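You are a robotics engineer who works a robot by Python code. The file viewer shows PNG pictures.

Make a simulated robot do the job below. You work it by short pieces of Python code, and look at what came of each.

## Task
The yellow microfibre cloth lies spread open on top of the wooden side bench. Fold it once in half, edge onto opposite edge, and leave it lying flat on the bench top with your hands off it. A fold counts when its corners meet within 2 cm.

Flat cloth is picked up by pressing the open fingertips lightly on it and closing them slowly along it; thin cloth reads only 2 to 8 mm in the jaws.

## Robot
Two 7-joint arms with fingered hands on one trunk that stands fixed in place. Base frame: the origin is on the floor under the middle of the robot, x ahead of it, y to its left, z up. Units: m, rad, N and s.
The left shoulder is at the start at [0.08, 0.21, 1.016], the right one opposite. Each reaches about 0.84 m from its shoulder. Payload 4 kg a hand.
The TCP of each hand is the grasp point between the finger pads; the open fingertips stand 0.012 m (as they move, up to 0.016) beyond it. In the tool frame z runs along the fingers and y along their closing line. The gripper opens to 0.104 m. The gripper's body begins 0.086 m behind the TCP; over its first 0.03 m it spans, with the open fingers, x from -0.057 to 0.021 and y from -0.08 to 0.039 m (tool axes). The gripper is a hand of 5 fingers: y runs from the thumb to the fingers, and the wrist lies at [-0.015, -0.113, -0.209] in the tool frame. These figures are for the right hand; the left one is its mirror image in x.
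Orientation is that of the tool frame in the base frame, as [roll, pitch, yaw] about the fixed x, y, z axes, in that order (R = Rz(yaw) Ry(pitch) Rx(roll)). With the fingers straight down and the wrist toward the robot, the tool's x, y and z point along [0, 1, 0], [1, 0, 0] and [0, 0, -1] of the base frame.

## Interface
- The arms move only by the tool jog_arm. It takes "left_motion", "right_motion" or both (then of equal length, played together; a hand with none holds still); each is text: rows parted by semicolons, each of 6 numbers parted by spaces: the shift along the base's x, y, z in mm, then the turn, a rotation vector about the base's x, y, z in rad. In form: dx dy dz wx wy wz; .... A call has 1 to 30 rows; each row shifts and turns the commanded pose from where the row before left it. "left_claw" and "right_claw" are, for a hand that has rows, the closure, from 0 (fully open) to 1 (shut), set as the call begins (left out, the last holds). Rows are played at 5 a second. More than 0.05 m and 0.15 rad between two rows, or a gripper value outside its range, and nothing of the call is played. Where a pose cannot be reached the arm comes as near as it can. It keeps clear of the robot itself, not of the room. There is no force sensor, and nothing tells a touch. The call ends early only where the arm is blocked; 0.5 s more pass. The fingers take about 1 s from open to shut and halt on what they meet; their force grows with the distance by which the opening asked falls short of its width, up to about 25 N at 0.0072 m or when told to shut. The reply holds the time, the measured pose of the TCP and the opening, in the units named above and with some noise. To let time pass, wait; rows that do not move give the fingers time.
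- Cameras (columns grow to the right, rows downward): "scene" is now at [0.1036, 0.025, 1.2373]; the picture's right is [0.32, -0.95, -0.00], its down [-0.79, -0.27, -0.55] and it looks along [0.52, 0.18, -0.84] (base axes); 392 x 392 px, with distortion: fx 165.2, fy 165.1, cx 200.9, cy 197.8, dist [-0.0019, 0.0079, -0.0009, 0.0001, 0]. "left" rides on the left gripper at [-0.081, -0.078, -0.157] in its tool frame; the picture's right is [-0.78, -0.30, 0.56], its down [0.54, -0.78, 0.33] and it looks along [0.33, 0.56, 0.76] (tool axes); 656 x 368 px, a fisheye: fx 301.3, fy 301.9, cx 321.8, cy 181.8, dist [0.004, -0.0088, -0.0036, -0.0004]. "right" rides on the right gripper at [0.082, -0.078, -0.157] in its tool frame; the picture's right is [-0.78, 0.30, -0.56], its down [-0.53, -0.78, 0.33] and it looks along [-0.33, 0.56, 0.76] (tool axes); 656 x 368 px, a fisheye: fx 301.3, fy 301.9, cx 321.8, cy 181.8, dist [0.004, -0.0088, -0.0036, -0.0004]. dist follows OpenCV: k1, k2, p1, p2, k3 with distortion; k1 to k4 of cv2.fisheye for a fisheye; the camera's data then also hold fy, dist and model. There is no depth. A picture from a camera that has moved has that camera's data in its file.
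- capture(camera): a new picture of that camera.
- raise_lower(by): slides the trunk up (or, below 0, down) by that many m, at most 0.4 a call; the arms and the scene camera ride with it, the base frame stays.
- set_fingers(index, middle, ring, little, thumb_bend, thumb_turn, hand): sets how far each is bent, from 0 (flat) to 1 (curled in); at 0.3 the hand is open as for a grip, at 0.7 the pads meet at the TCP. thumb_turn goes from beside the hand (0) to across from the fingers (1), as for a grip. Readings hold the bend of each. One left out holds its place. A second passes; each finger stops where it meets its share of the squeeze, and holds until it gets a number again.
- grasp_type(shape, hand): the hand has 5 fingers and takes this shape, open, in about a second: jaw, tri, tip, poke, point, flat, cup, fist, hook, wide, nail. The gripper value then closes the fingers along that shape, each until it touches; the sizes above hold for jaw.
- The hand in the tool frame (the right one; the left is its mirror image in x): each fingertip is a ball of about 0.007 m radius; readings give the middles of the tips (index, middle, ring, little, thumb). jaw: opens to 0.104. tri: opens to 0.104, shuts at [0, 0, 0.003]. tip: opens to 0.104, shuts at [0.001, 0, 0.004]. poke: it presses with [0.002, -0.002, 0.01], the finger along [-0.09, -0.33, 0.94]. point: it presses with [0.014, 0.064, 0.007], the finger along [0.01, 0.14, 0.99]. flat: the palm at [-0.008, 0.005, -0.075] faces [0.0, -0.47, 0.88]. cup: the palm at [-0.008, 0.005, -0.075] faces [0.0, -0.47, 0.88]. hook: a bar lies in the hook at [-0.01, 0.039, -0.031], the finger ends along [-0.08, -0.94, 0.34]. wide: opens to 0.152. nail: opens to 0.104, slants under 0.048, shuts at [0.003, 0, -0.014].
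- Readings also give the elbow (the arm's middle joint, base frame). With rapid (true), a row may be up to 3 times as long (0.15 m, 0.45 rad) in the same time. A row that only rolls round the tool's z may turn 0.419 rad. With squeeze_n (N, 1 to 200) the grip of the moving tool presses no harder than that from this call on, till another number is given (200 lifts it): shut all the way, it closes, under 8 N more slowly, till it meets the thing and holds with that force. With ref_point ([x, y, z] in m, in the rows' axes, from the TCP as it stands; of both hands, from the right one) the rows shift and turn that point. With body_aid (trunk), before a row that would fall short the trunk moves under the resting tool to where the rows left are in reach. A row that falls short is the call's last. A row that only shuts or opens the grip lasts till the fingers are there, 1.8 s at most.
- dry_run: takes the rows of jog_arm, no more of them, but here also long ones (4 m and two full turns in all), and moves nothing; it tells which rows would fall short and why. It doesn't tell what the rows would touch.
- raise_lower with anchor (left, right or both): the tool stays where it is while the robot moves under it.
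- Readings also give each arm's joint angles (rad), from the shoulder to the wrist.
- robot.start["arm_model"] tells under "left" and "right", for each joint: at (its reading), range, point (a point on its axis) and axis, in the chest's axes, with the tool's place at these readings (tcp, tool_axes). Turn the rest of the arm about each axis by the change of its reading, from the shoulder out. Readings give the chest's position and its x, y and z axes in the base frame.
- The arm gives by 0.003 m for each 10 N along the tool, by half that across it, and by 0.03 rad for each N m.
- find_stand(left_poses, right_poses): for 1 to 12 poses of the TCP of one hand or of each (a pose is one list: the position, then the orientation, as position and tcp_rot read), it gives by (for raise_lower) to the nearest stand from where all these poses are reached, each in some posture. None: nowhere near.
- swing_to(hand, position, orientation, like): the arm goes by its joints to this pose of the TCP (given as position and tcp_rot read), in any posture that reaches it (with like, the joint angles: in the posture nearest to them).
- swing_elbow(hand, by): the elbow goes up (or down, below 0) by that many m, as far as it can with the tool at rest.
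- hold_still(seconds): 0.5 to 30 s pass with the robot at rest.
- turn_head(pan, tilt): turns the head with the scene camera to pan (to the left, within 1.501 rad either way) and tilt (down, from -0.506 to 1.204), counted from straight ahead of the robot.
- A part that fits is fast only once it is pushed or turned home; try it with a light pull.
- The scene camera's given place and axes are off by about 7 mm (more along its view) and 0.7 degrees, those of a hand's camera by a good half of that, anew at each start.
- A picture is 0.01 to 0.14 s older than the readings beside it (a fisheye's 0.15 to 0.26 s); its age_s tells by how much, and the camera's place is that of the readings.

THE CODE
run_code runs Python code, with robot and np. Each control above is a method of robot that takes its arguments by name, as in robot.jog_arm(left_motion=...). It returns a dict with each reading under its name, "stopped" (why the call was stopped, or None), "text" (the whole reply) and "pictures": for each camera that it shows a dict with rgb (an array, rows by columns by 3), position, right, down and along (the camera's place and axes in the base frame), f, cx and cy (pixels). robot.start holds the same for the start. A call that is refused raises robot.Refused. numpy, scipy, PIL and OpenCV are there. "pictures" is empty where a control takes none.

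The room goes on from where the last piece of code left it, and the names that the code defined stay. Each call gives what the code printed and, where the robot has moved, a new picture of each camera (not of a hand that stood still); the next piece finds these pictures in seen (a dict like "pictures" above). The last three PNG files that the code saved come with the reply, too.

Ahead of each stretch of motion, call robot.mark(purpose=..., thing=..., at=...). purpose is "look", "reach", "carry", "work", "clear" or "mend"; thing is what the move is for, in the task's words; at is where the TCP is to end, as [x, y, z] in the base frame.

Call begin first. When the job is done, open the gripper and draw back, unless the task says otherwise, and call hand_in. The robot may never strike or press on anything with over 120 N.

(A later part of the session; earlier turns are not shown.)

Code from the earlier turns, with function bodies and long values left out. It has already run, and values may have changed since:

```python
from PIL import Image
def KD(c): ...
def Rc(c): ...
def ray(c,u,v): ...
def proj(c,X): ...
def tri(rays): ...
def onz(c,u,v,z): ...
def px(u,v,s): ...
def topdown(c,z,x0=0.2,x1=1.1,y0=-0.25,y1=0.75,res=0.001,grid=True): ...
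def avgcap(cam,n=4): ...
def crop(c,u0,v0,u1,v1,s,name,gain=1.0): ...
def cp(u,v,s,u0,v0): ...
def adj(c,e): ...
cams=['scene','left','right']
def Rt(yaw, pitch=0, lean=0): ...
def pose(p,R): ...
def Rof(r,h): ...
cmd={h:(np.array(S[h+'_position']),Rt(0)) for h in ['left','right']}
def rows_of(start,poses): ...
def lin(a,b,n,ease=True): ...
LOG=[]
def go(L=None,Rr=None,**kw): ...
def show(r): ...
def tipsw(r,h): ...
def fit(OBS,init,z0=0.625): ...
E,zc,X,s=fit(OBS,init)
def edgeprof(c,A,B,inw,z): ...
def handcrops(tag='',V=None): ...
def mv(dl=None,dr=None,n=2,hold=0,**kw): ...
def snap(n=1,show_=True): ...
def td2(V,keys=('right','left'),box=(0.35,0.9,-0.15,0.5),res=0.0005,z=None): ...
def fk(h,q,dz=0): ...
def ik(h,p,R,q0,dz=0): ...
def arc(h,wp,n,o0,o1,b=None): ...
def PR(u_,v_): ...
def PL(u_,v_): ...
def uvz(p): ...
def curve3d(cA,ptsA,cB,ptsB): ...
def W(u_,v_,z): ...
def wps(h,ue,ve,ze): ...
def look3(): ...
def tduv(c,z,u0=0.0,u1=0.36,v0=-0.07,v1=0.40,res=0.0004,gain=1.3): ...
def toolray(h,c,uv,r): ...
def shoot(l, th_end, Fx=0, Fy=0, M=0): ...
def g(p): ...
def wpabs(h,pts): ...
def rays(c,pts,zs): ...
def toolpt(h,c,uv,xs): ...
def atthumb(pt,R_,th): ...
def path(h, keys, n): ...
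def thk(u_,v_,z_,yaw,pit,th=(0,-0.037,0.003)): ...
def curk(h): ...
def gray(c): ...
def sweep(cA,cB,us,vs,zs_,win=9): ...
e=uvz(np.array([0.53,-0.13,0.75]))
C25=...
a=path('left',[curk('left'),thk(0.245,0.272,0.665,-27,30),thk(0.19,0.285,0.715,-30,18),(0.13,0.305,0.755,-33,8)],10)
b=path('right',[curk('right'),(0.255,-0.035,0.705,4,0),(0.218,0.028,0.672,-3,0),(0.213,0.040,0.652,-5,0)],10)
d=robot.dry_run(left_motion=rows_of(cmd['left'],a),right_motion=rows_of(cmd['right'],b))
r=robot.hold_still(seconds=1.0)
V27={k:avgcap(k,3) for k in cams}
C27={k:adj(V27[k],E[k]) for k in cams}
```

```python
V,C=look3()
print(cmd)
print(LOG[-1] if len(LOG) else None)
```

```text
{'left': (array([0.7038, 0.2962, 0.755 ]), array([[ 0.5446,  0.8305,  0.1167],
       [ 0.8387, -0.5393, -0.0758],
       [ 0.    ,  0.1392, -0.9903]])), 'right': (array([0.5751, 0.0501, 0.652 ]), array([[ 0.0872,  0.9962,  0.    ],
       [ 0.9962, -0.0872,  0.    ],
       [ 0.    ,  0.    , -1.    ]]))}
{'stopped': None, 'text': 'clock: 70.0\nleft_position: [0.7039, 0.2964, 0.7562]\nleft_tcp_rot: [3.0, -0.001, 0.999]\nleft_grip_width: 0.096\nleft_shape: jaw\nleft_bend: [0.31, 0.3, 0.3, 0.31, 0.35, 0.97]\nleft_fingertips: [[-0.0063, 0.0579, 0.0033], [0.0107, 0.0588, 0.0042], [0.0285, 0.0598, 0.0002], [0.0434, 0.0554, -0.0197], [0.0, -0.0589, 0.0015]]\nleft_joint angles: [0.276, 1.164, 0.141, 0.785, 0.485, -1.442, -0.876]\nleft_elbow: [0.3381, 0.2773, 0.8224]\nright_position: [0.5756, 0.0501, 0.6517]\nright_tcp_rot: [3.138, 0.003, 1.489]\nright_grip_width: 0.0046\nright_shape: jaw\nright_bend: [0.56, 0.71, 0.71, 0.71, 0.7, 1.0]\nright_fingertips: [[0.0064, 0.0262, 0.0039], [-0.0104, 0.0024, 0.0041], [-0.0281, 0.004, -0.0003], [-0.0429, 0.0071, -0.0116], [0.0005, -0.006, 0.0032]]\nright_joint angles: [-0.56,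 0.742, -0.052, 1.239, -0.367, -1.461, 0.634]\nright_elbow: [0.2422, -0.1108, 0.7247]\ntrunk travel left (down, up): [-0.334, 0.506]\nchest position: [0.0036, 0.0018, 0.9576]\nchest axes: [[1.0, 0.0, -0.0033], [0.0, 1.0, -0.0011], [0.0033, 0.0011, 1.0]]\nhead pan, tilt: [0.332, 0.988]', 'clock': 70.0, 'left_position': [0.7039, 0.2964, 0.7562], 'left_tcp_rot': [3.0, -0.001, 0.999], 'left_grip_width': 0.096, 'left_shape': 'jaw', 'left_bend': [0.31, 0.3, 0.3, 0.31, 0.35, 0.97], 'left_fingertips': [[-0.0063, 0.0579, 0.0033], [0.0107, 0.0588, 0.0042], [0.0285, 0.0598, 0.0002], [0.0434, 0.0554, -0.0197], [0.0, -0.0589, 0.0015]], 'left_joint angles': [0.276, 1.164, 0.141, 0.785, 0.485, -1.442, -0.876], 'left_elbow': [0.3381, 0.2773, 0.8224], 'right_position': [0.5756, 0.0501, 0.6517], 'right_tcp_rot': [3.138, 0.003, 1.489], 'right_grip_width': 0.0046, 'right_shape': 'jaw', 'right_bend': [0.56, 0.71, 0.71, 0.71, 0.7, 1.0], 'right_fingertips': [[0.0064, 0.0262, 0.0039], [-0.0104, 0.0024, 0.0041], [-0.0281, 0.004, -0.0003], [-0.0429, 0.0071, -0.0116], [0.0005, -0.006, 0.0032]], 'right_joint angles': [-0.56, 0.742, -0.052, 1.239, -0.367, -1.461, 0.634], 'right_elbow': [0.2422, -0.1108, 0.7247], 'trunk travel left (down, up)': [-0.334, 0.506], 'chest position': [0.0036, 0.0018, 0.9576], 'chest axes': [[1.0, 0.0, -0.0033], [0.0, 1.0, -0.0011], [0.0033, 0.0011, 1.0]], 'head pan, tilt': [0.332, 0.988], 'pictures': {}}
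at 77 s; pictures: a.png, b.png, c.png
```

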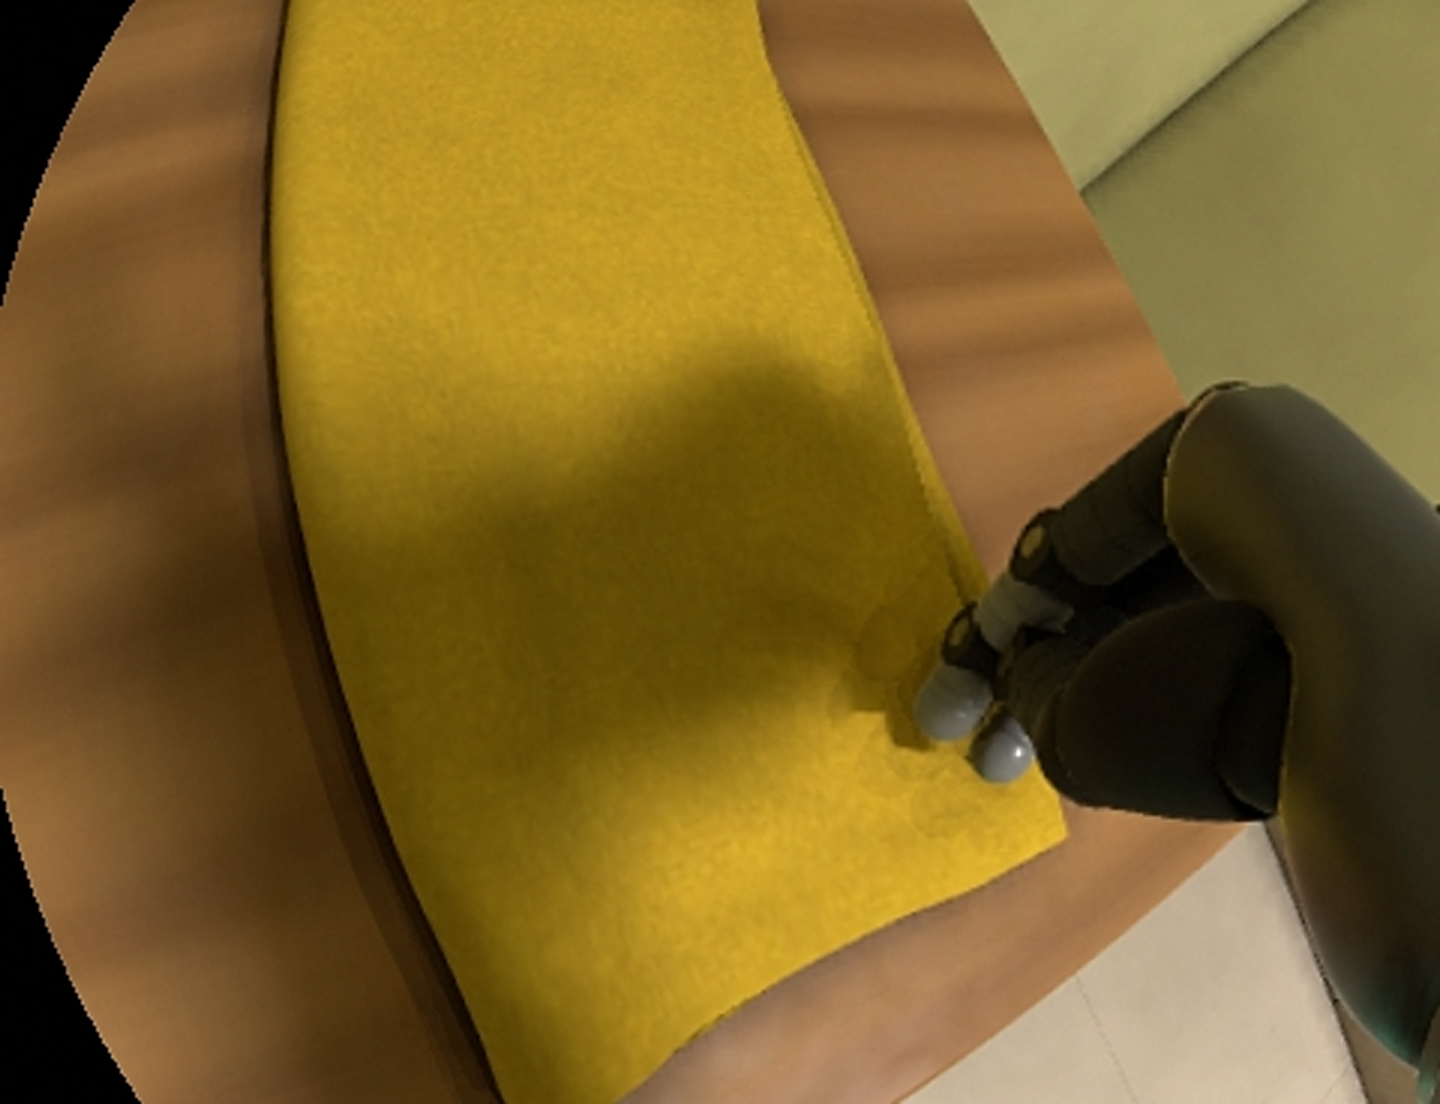

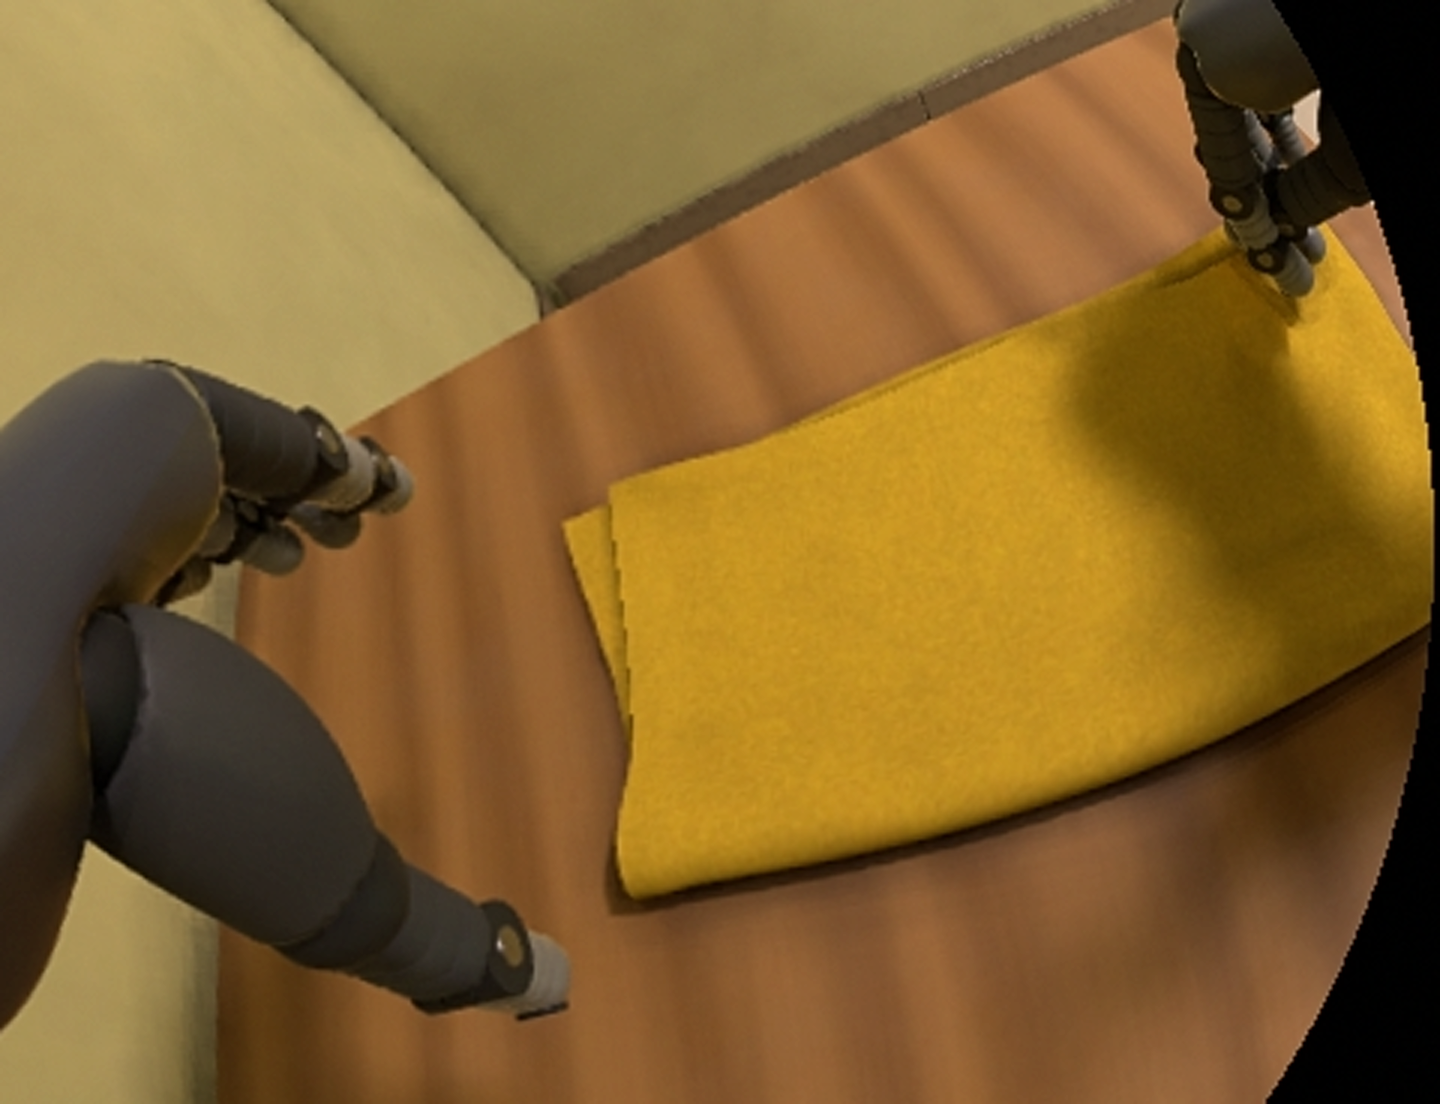

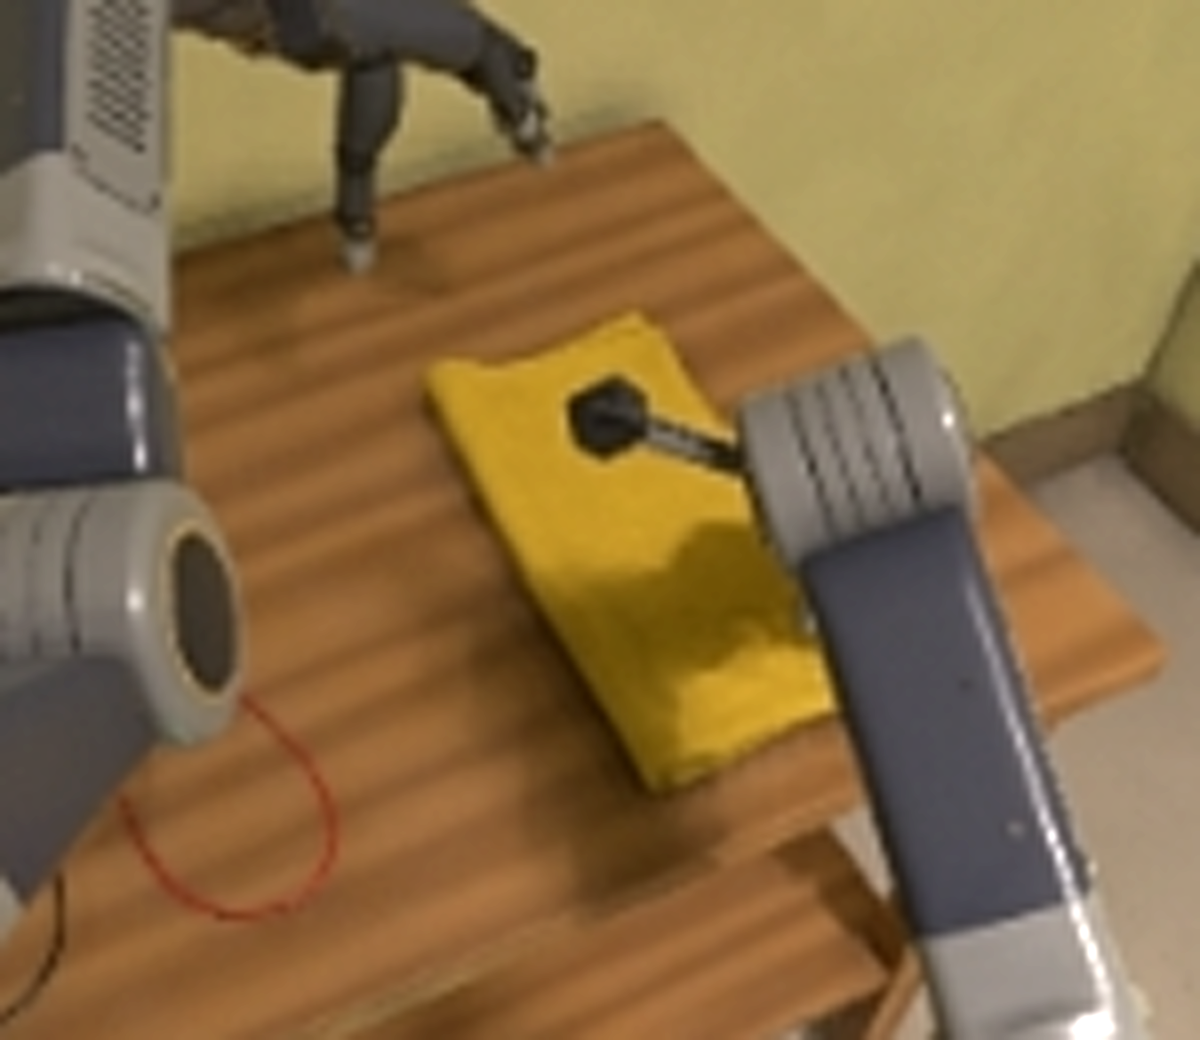

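```python
r=robot.capture(camera='right')
print(r['text'][:1500])
if 'right_fingertips' in r:
    print([uvz(p).round(4).tolist() for p in tipsw(r,'right')])
from PIL import Image
Image.fromarray(tduv(C['right'],0.628,u0=0.05,u1=0.33,res=0.00035)).save('a.png')
Image.fromarray(tduv(C['left'],0.628,u0=0.05,u1=0.33,res=0.00035)).save('b.png')
```

```text
taken
at 79 s; pictures: a.png, b.png
```

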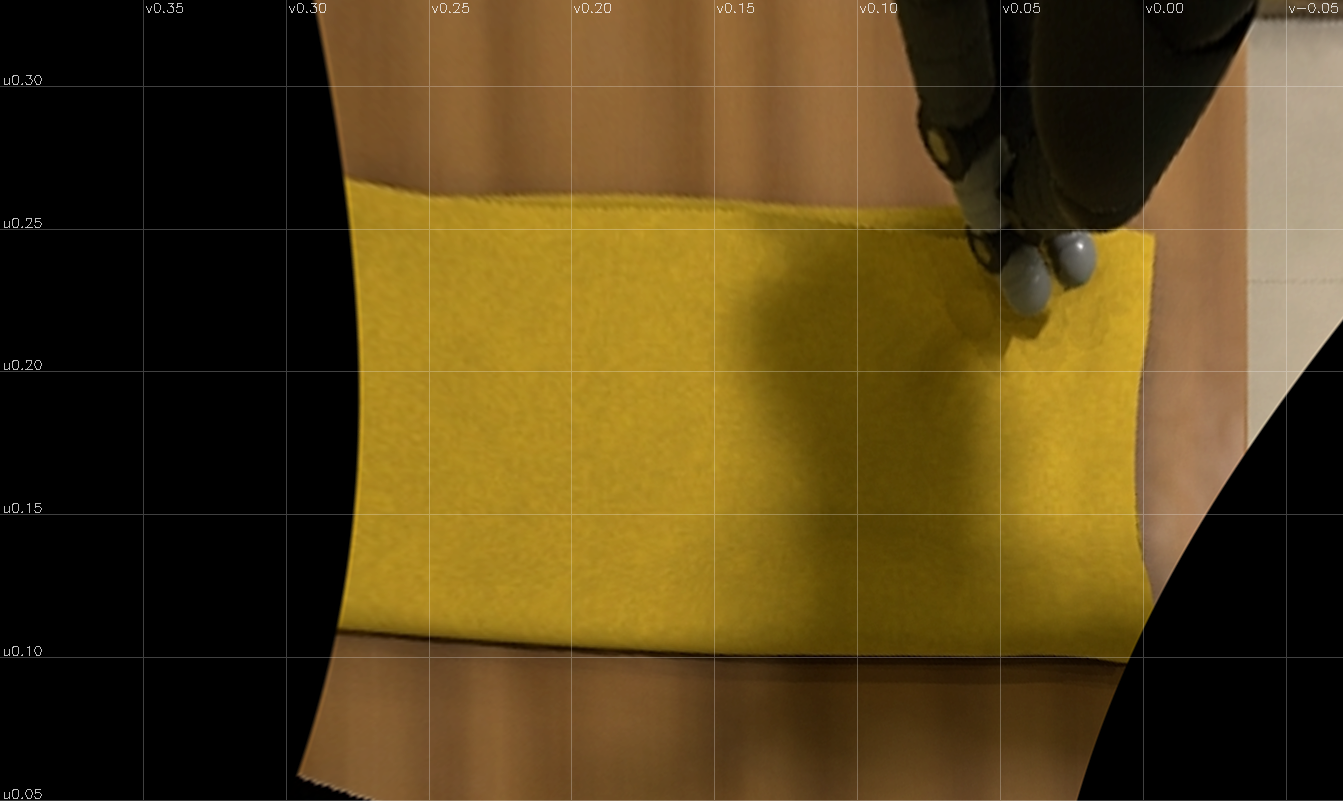

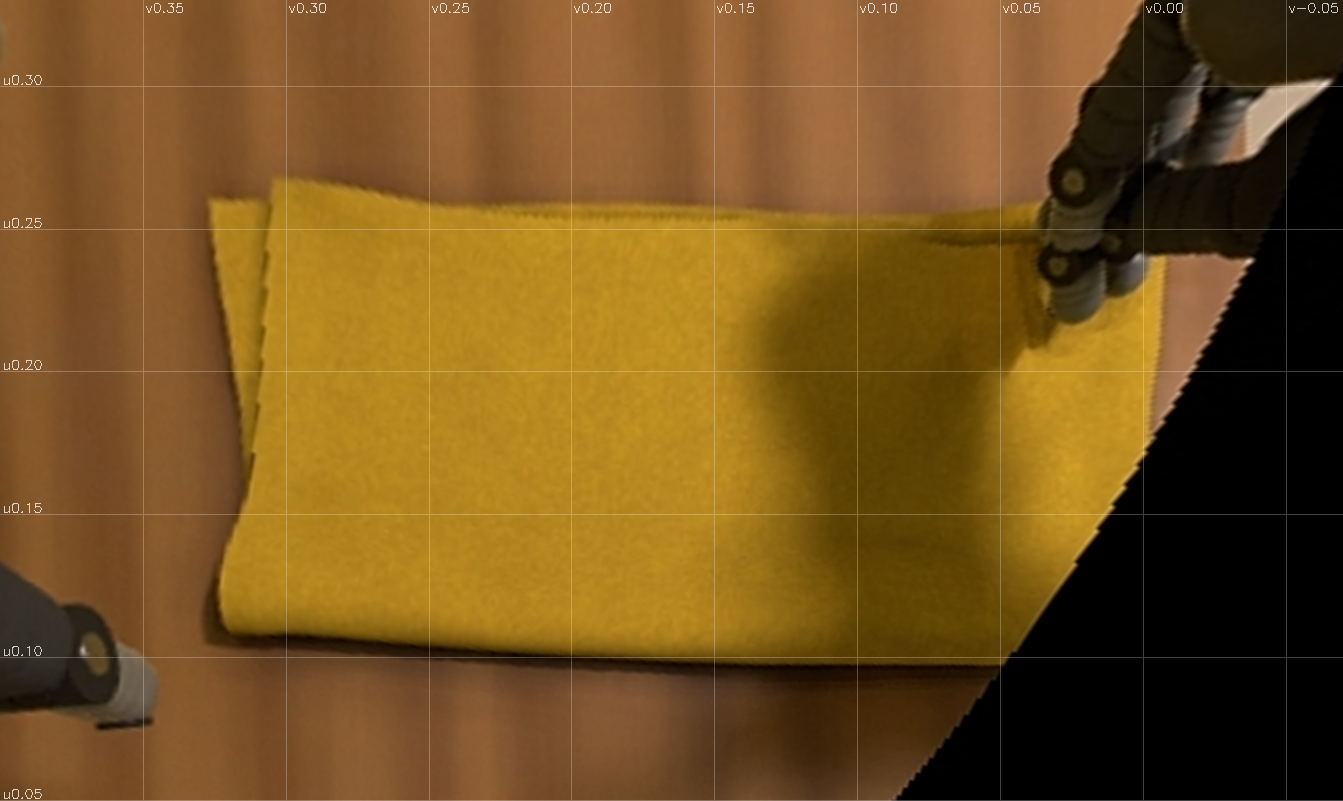

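```python
for a,b in (((953,703),(1295,275)),((1002,752),(1310,245))):
    res=tri([(C['right'],*PR(*a)),(C['left'],*PL(*b))]) if False else None
    o1,d1=ray(C['right'],*PR(*a)); o2,d2=ray(C['left'],*PL(*b))
    A=np.c_[d1,-d2]; t=np.linalg.lstsq(A,o2-o1,rcond=None)[0]; p1=o1+t[0]*d1; p2=o2+t[1]*d2
    p=(p1+p2)/2
    print(uvz(p).round(4),np.linalg.norm(p1-p2).round(4),'tool',(cmd['right'][1].T@(p-cmd['right'][0])).round(4))
```

```text
[0.2075 0.0429 0.6588] 0.0036 tool [ 0.0058 -0.0024 -0.0068]
[0.2141 0.0292 0.6592] 0.0026 tool [-0.009  -0.006  -0.0072]
at 79 s; pictures: none, as the robot has not moved
```

```python
r=robot.hold_still(seconds=0.5); show(r)
print([uvz(p).round(4).tolist() for p in tipsw(r,'right')])
```

```text
t 81.3 stopped None chest [0.0036, 0.0018, 0.9576]
left [0.7039 0.2964 0.7562] err [0.0696 0.224  1.2   ] rot err [-0.0032 -0.005   0.0022] w 0.096 elbow [0.3381, 0.2773, 0.8224] q [0.276, 1.164, 0.141, 0.785, 0.487, -1.442, -0.876]
   tips tool [[-0.0063, 0.0579, 0.0033], [0.0107, 0.0588, 0.0042], [0.0285, 0.0598, 0.0002], [0.0, -0.0589, 0.0015]] z [0.7613 0.7606 0.7647 0.7462] bend [0.31, 0.3, 0.3, 0.31, 0.35, 0.97]
right [0.5756 0.0501 0.6517] err [ 0.463  -0.0028 -0.3   ] rot err [-0.0033 -0.0033  0.0055] w 0.0002 elbow [0.2422, -0.1108, 0.7247] q [-0.56, 0.742, -0.052, 1.239, -0.367, -1.461, 0.634]
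   tips tool [[0.0041, -0.003, -0.001], [-0.0104, -0.0049, -0.0012], [-0.0281, 0.004, -0.0003], [-0.0024, 0.0188, -0.0075]] z [0.6527 0.6529 0.6521 0.6593] bend [0.74, 0.74, 0.71, 0.71, 0.75, 1.0]
[[0.2084, 0.0415, 0.6527], [0.2163, 0.0292, 0.6529], [0.2346, 0.0215, 0.6521], [0.2464, 0.0122, 0.6635], [0.2292, 0.0507, 0.6593]]
at 82 s; pictures: scene
```

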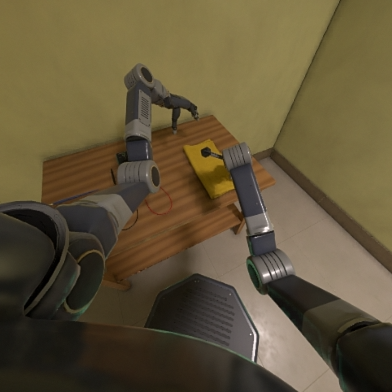

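```python
robot.mark(purpose='mend',thing='yellow microfibre cloth',at=W(0.222,0.044,0.6338).tolist())
R_=cmd['right'][1]
P=[W(0.213,0.040,0.642),W(0.213,0.040,0.636),W(0.213,0.040,0.6338),W(0.216,0.0413,0.6338),W(0.219,0.0426,0.6338),W(0.222,0.044,0.6338)]
r=go(None,[(p,R_) for p in P])
print([uvz(p).round(4).tolist() for p in tipsw(r,'right')])
V0,C0=V,C
V,C=look3()
Image.fromarray(tduv(C['left'],0.628,u0=0.05,u1=0.33,res=0.00035)).save('c.png')
```

```text
t 83.8 stopped None chest [0.0034, 0.0018, 0.9576]
left [0.7038 0.2964 0.7562] err [-0.0304  0.224   1.2   ] rot err [-0.0032 -0.005   0.0022] w 0.096 elbow [0.3381, 0.2773, 0.8224] q [0.276, 1.164, 0.141, 0.785, 0.485, -1.442, -0.876]
   tips tool [[-0.0063, 0.0579, 0.0033], [0.0107, 0.0588, 0.0042], [0.0285, 0.0598, 0.0002], [0.0, -0.0589, 0.0015]] z [0.7613 0.7606 0.7647 0.7462] bend [0.31, 0.3, 0.3, 0.31, 0.35, 0.97]
right [0.584  0.0454 0.6341] err [-0.3294 -1.1673  0.3   ] rot err [-0.0033 -0.0033  0.0055] w 0.0002 elbow [0.2371, -0.1115, 0.7221] q [-0.546, 0.731, -0.049, 1.19, -0.363, -1.4, 0.641]
   tips tool [[0.0048, -0.0026, -0.0004], [-0.0113, -0.0059, -0.0007], [-0.0278, -0.0007, 0.0001], [-0.002, 0.0203, -0.0091]] z [0.6345 0.6348 0.6341 0.6433] bend [0.73, 0.74, 0.72, 0.72, 0.76, 1.0]
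[[0.2175, 0.0449, 0.6345], [0.2254, 0.0305, 0.6348], [0.24, 0.0213, 0.6341], [0.2521, 0.0115, 0.6467], [0.2393, 0.0545, 0.6433]]
at 86 s; pictures: scene, right, a.png, b.png, c.png
```

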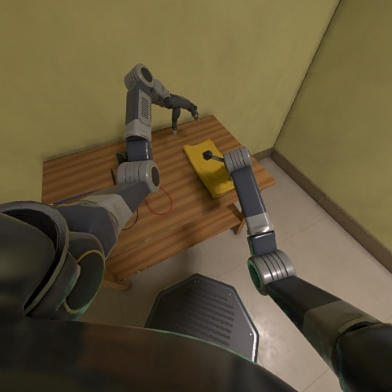

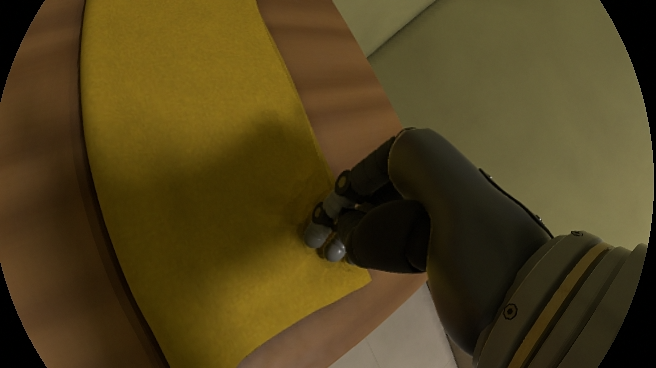

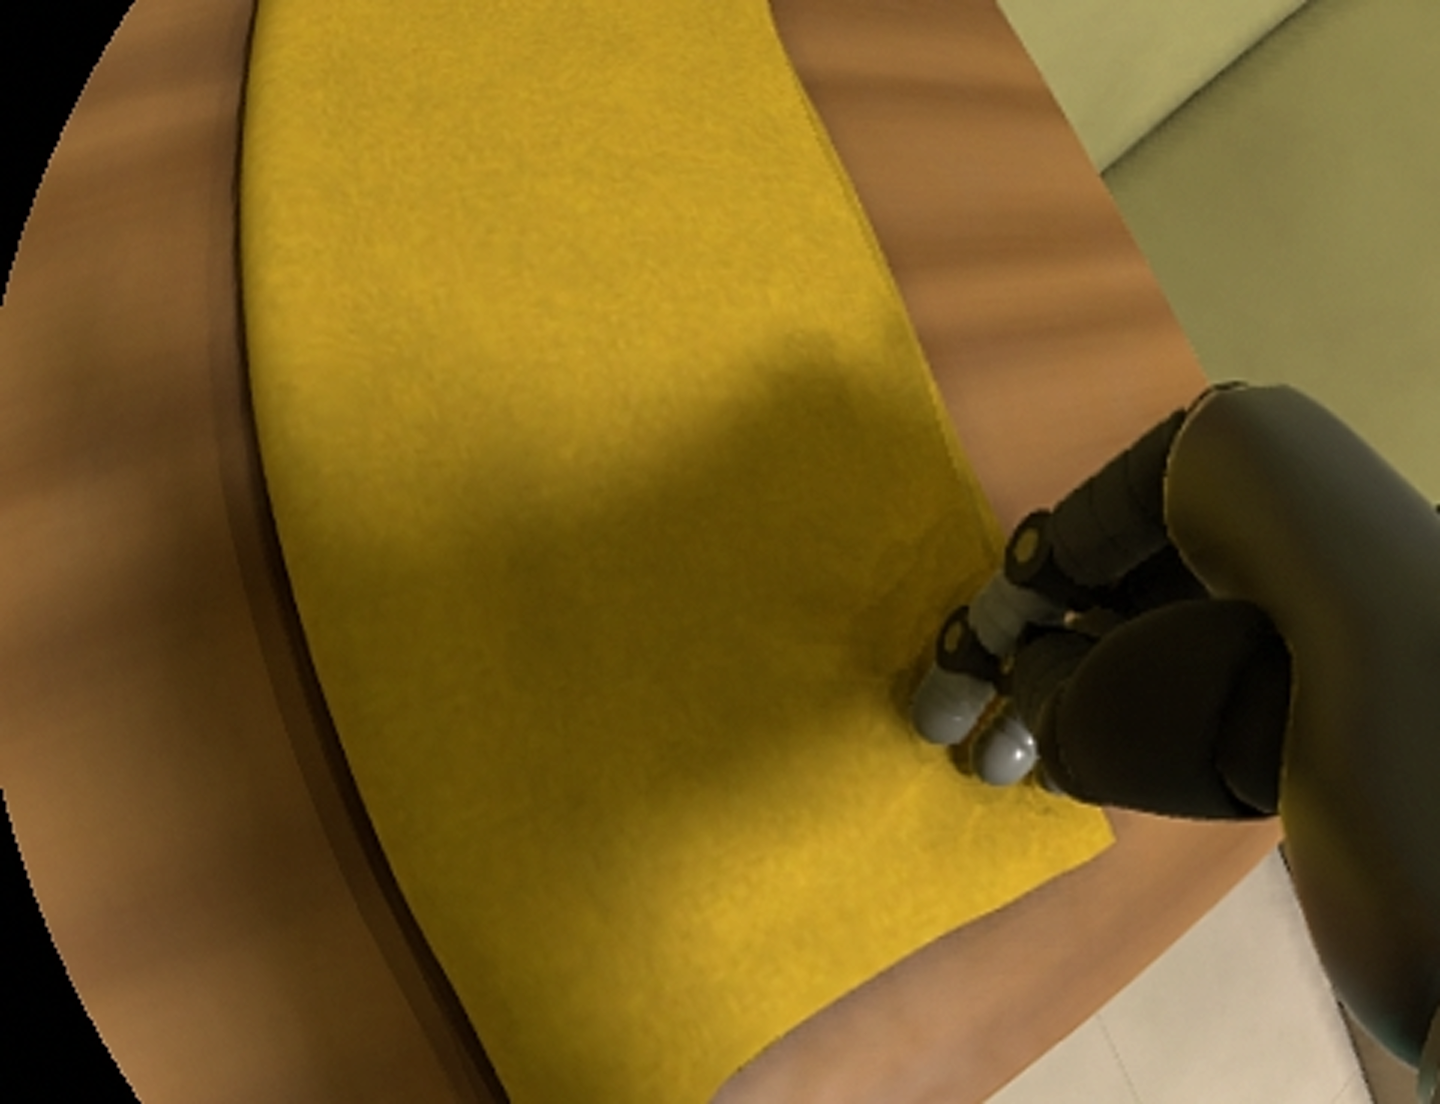

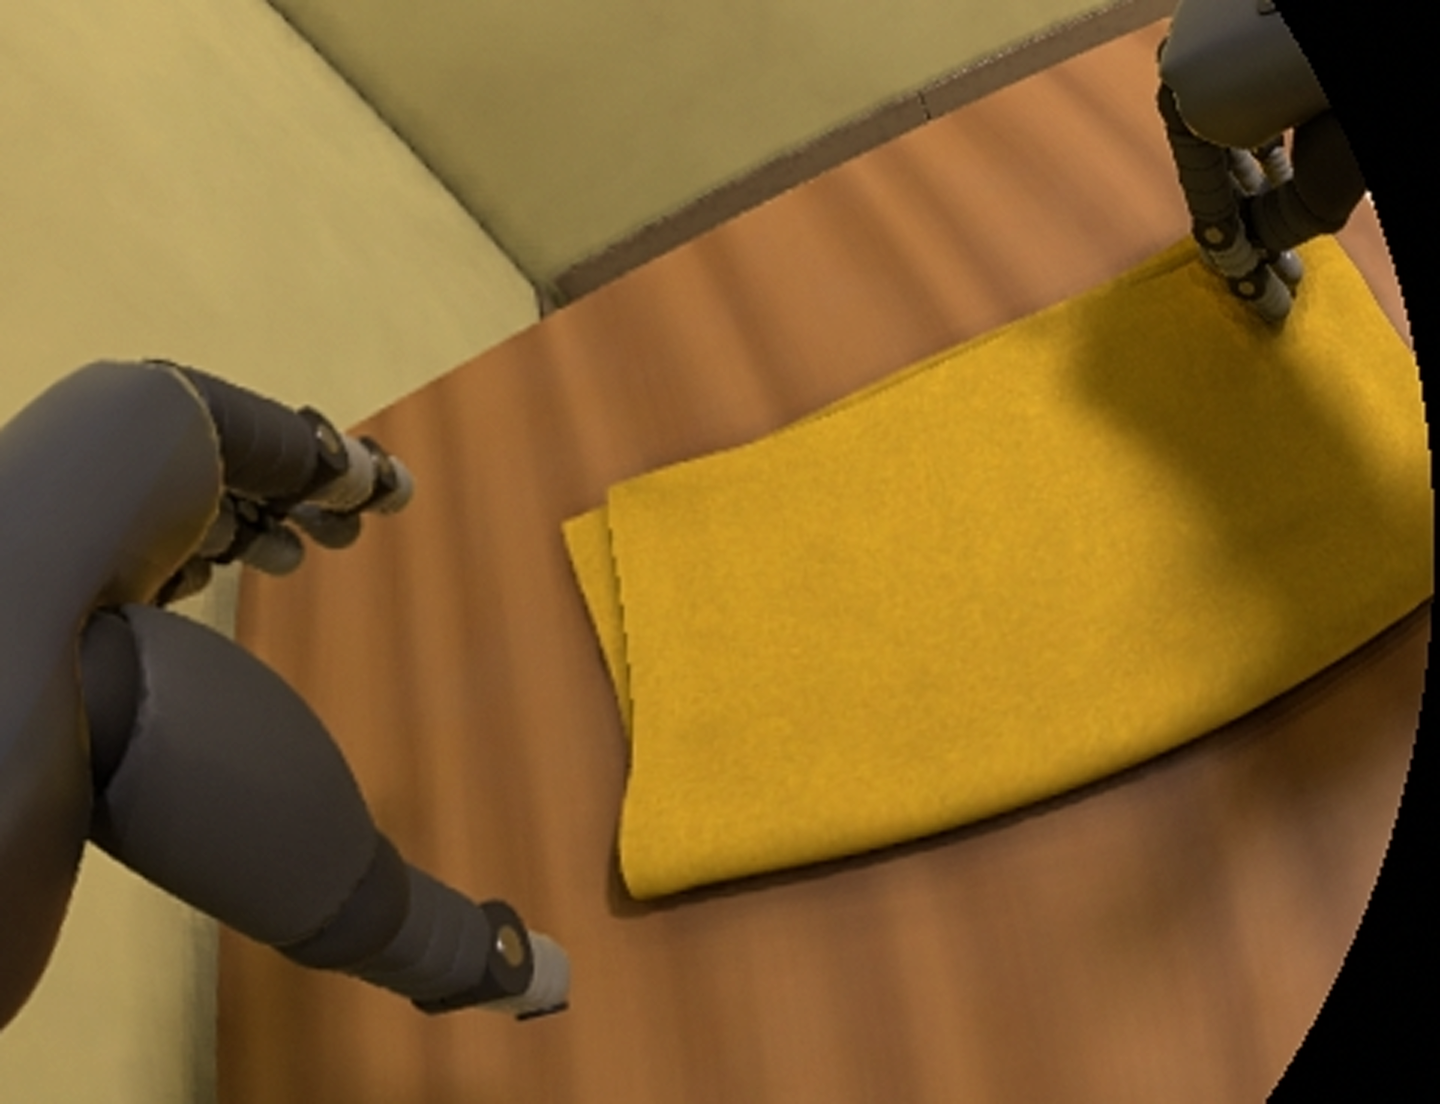

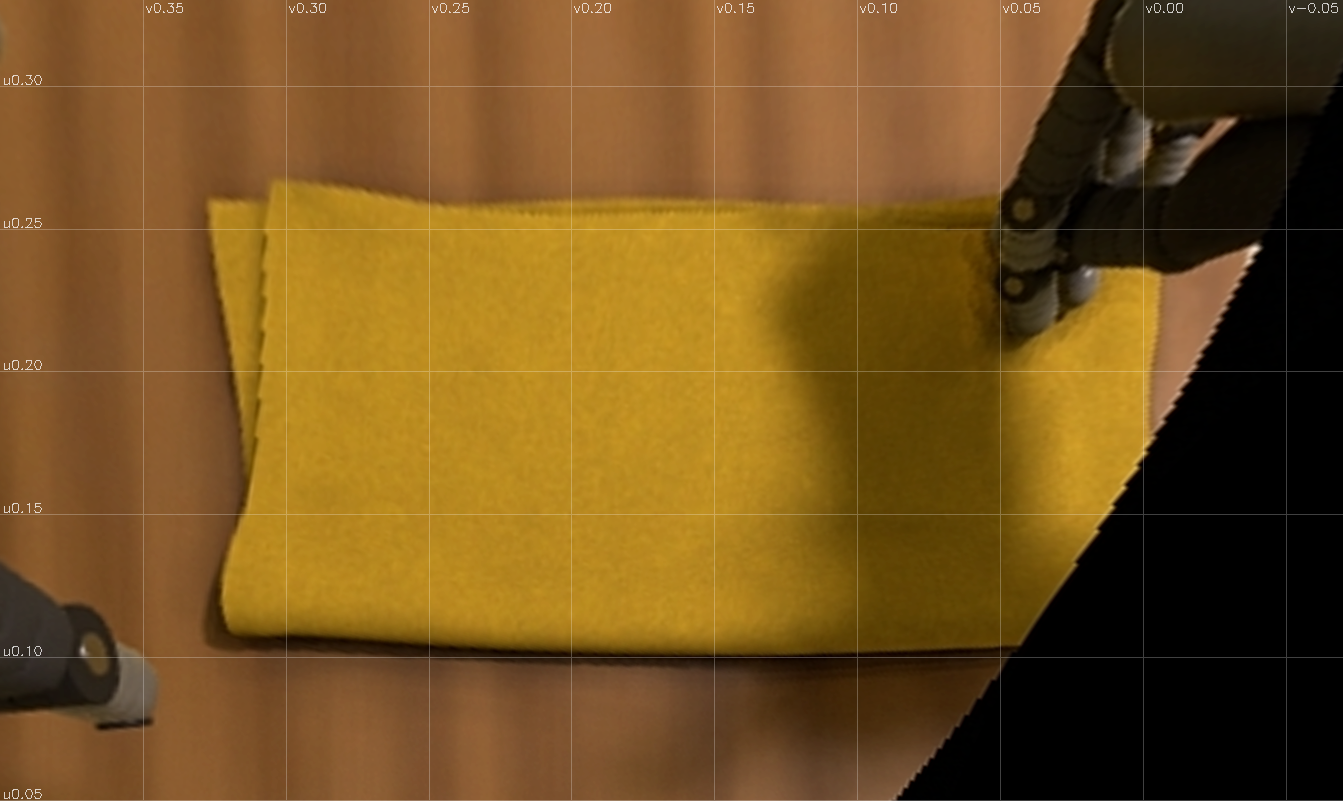

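```python
rays(C['right'],[PR(1115,840)],[0.628])
rays(C['left'],[PL(1195,236),PL(1197,258),PL(563,523),PL(609,489)],[0.6244,0.628])
keys=[curk('left'),thk(0.215,0.288,0.675,-28,26),thk(0.245,0.283,0.648,-27,32),thk(0.245,0.283,0.635,-27,32),thk(0.243,0.308,0.635,-27,32)]
print(np.round(keys,3))
Lp=path('left',keys,14)
print(robot.dry_run(left_motion=rows_of(cmd['left'],Lp))['text'])
```

```text
[[0.253, -0.002, 0.628]]
   [[0.263, 0.047, 0.624], [0.26, 0.049, 0.628]]
   [[0.253, 0.053, 0.624], [0.251, 0.055, 0.628]]
   [[0.263, 0.328, 0.624], [0.26, 0.326, 0.628]]
   [[0.269, 0.306, 0.624], [0.266, 0.304, 0.628]]
[[  0.13    0.305   0.755 -33.      8.   ]
 [  0.246   0.297   0.694 -28.     26.   ]
 [  0.273   0.292   0.67  -27.     32.   ]
 [  0.273   0.292   0.657 -27.     32.   ]
 [  0.271   0.317   0.657 -27.     32.   ]]
every row is in reach
left fingertips at the last pose, as now bent (base frame): [[0.855, 0.176, 0.687], [0.864, 0.191, 0.687], [0.871, 0.207, 0.691], [0.866, 0.226, 0.705], [0.769, 0.227, 0.627]]
at 88 s; pictures: scene
```

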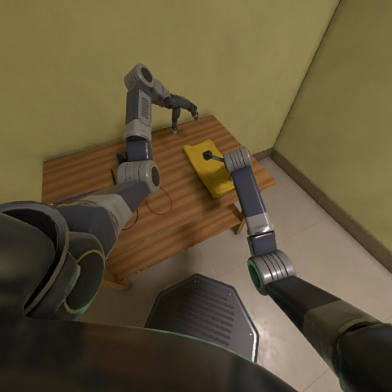

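```python
robot.mark(purpose='mend',thing='yellow microfibre cloth',at=W(0.268,0.028,0.630).tolist())
R_=cmd['right'][1]
P=[W(0.222,0.044,0.642),W(0.229,0.0415,0.649),W(0.247,0.035,0.650),W(0.264,0.0295,0.645),W(0.268,0.028,0.637)]
r=go(None,[(p,R_) for p in P])
print([uvz(p).round(4).tolist() for p in tipsw(r,'right')])
V,C=look3()
Image.fromarray(tduv(C['left'],0.628,u0=0.05,u1=0.33,res=0.00035)).save('c.png')
```

```text
t 90.1 stopped None chest [0.0037, 0.0017, 0.9576]
left [0.7038 0.2965 0.7562] err [-0.0304  0.324   1.2   ] rot err [-0.0032 -0.005   0.0022] w 0.096 elbow [0.3381, 0.2773, 0.8224] q [0.276, 1.164, 0.141, 0.787, 0.487, -1.443, -0.876]
   tips tool [[-0.0063, 0.0579, 0.0033], [0.0107, 0.0588, 0.0042], [0.0285, 0.0598, 0.0002], [0.0, -0.0589, 0.0015]] z [0.7613 0.7606 0.7647 0.7462] bend [0.31, 0.3, 0.3, 0.31, 0.35, 0.97]
right [0.6043 0.0051 0.6375] err [-1.2426  2.3734  0.5   ] rot err [-0.0033 -0.0033  0.0055] w 0.0002 elbow [0.243, -0.1307, 0.7221] q [-0.459, 0.726, -0.021, 1.211, -0.323, -1.377, 0.534]
   tips tool [[0.0059, -0.0027, -0.0012], [-0.0099, -0.006, -0.0015], [-0.0287, 0.0036, 0.0005], [0.0009, 0.0205, -0.0085]] z [0.6387 0.639  0.6371 0.6461] bend [0.74, 0.74, 0.71, 0.71, 0.76, 1.0]
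[[0.2596, 0.0316, 0.6387], [0.2673, 0.0174, 0.639], [0.2868, 0.0092, 0.6371], [0.2973, -0.0006, 0.6492], [0.2805, 0.0427, 0.6461]]
at 92 s; pictures: scene, right, a.png, b.png, c.png
```

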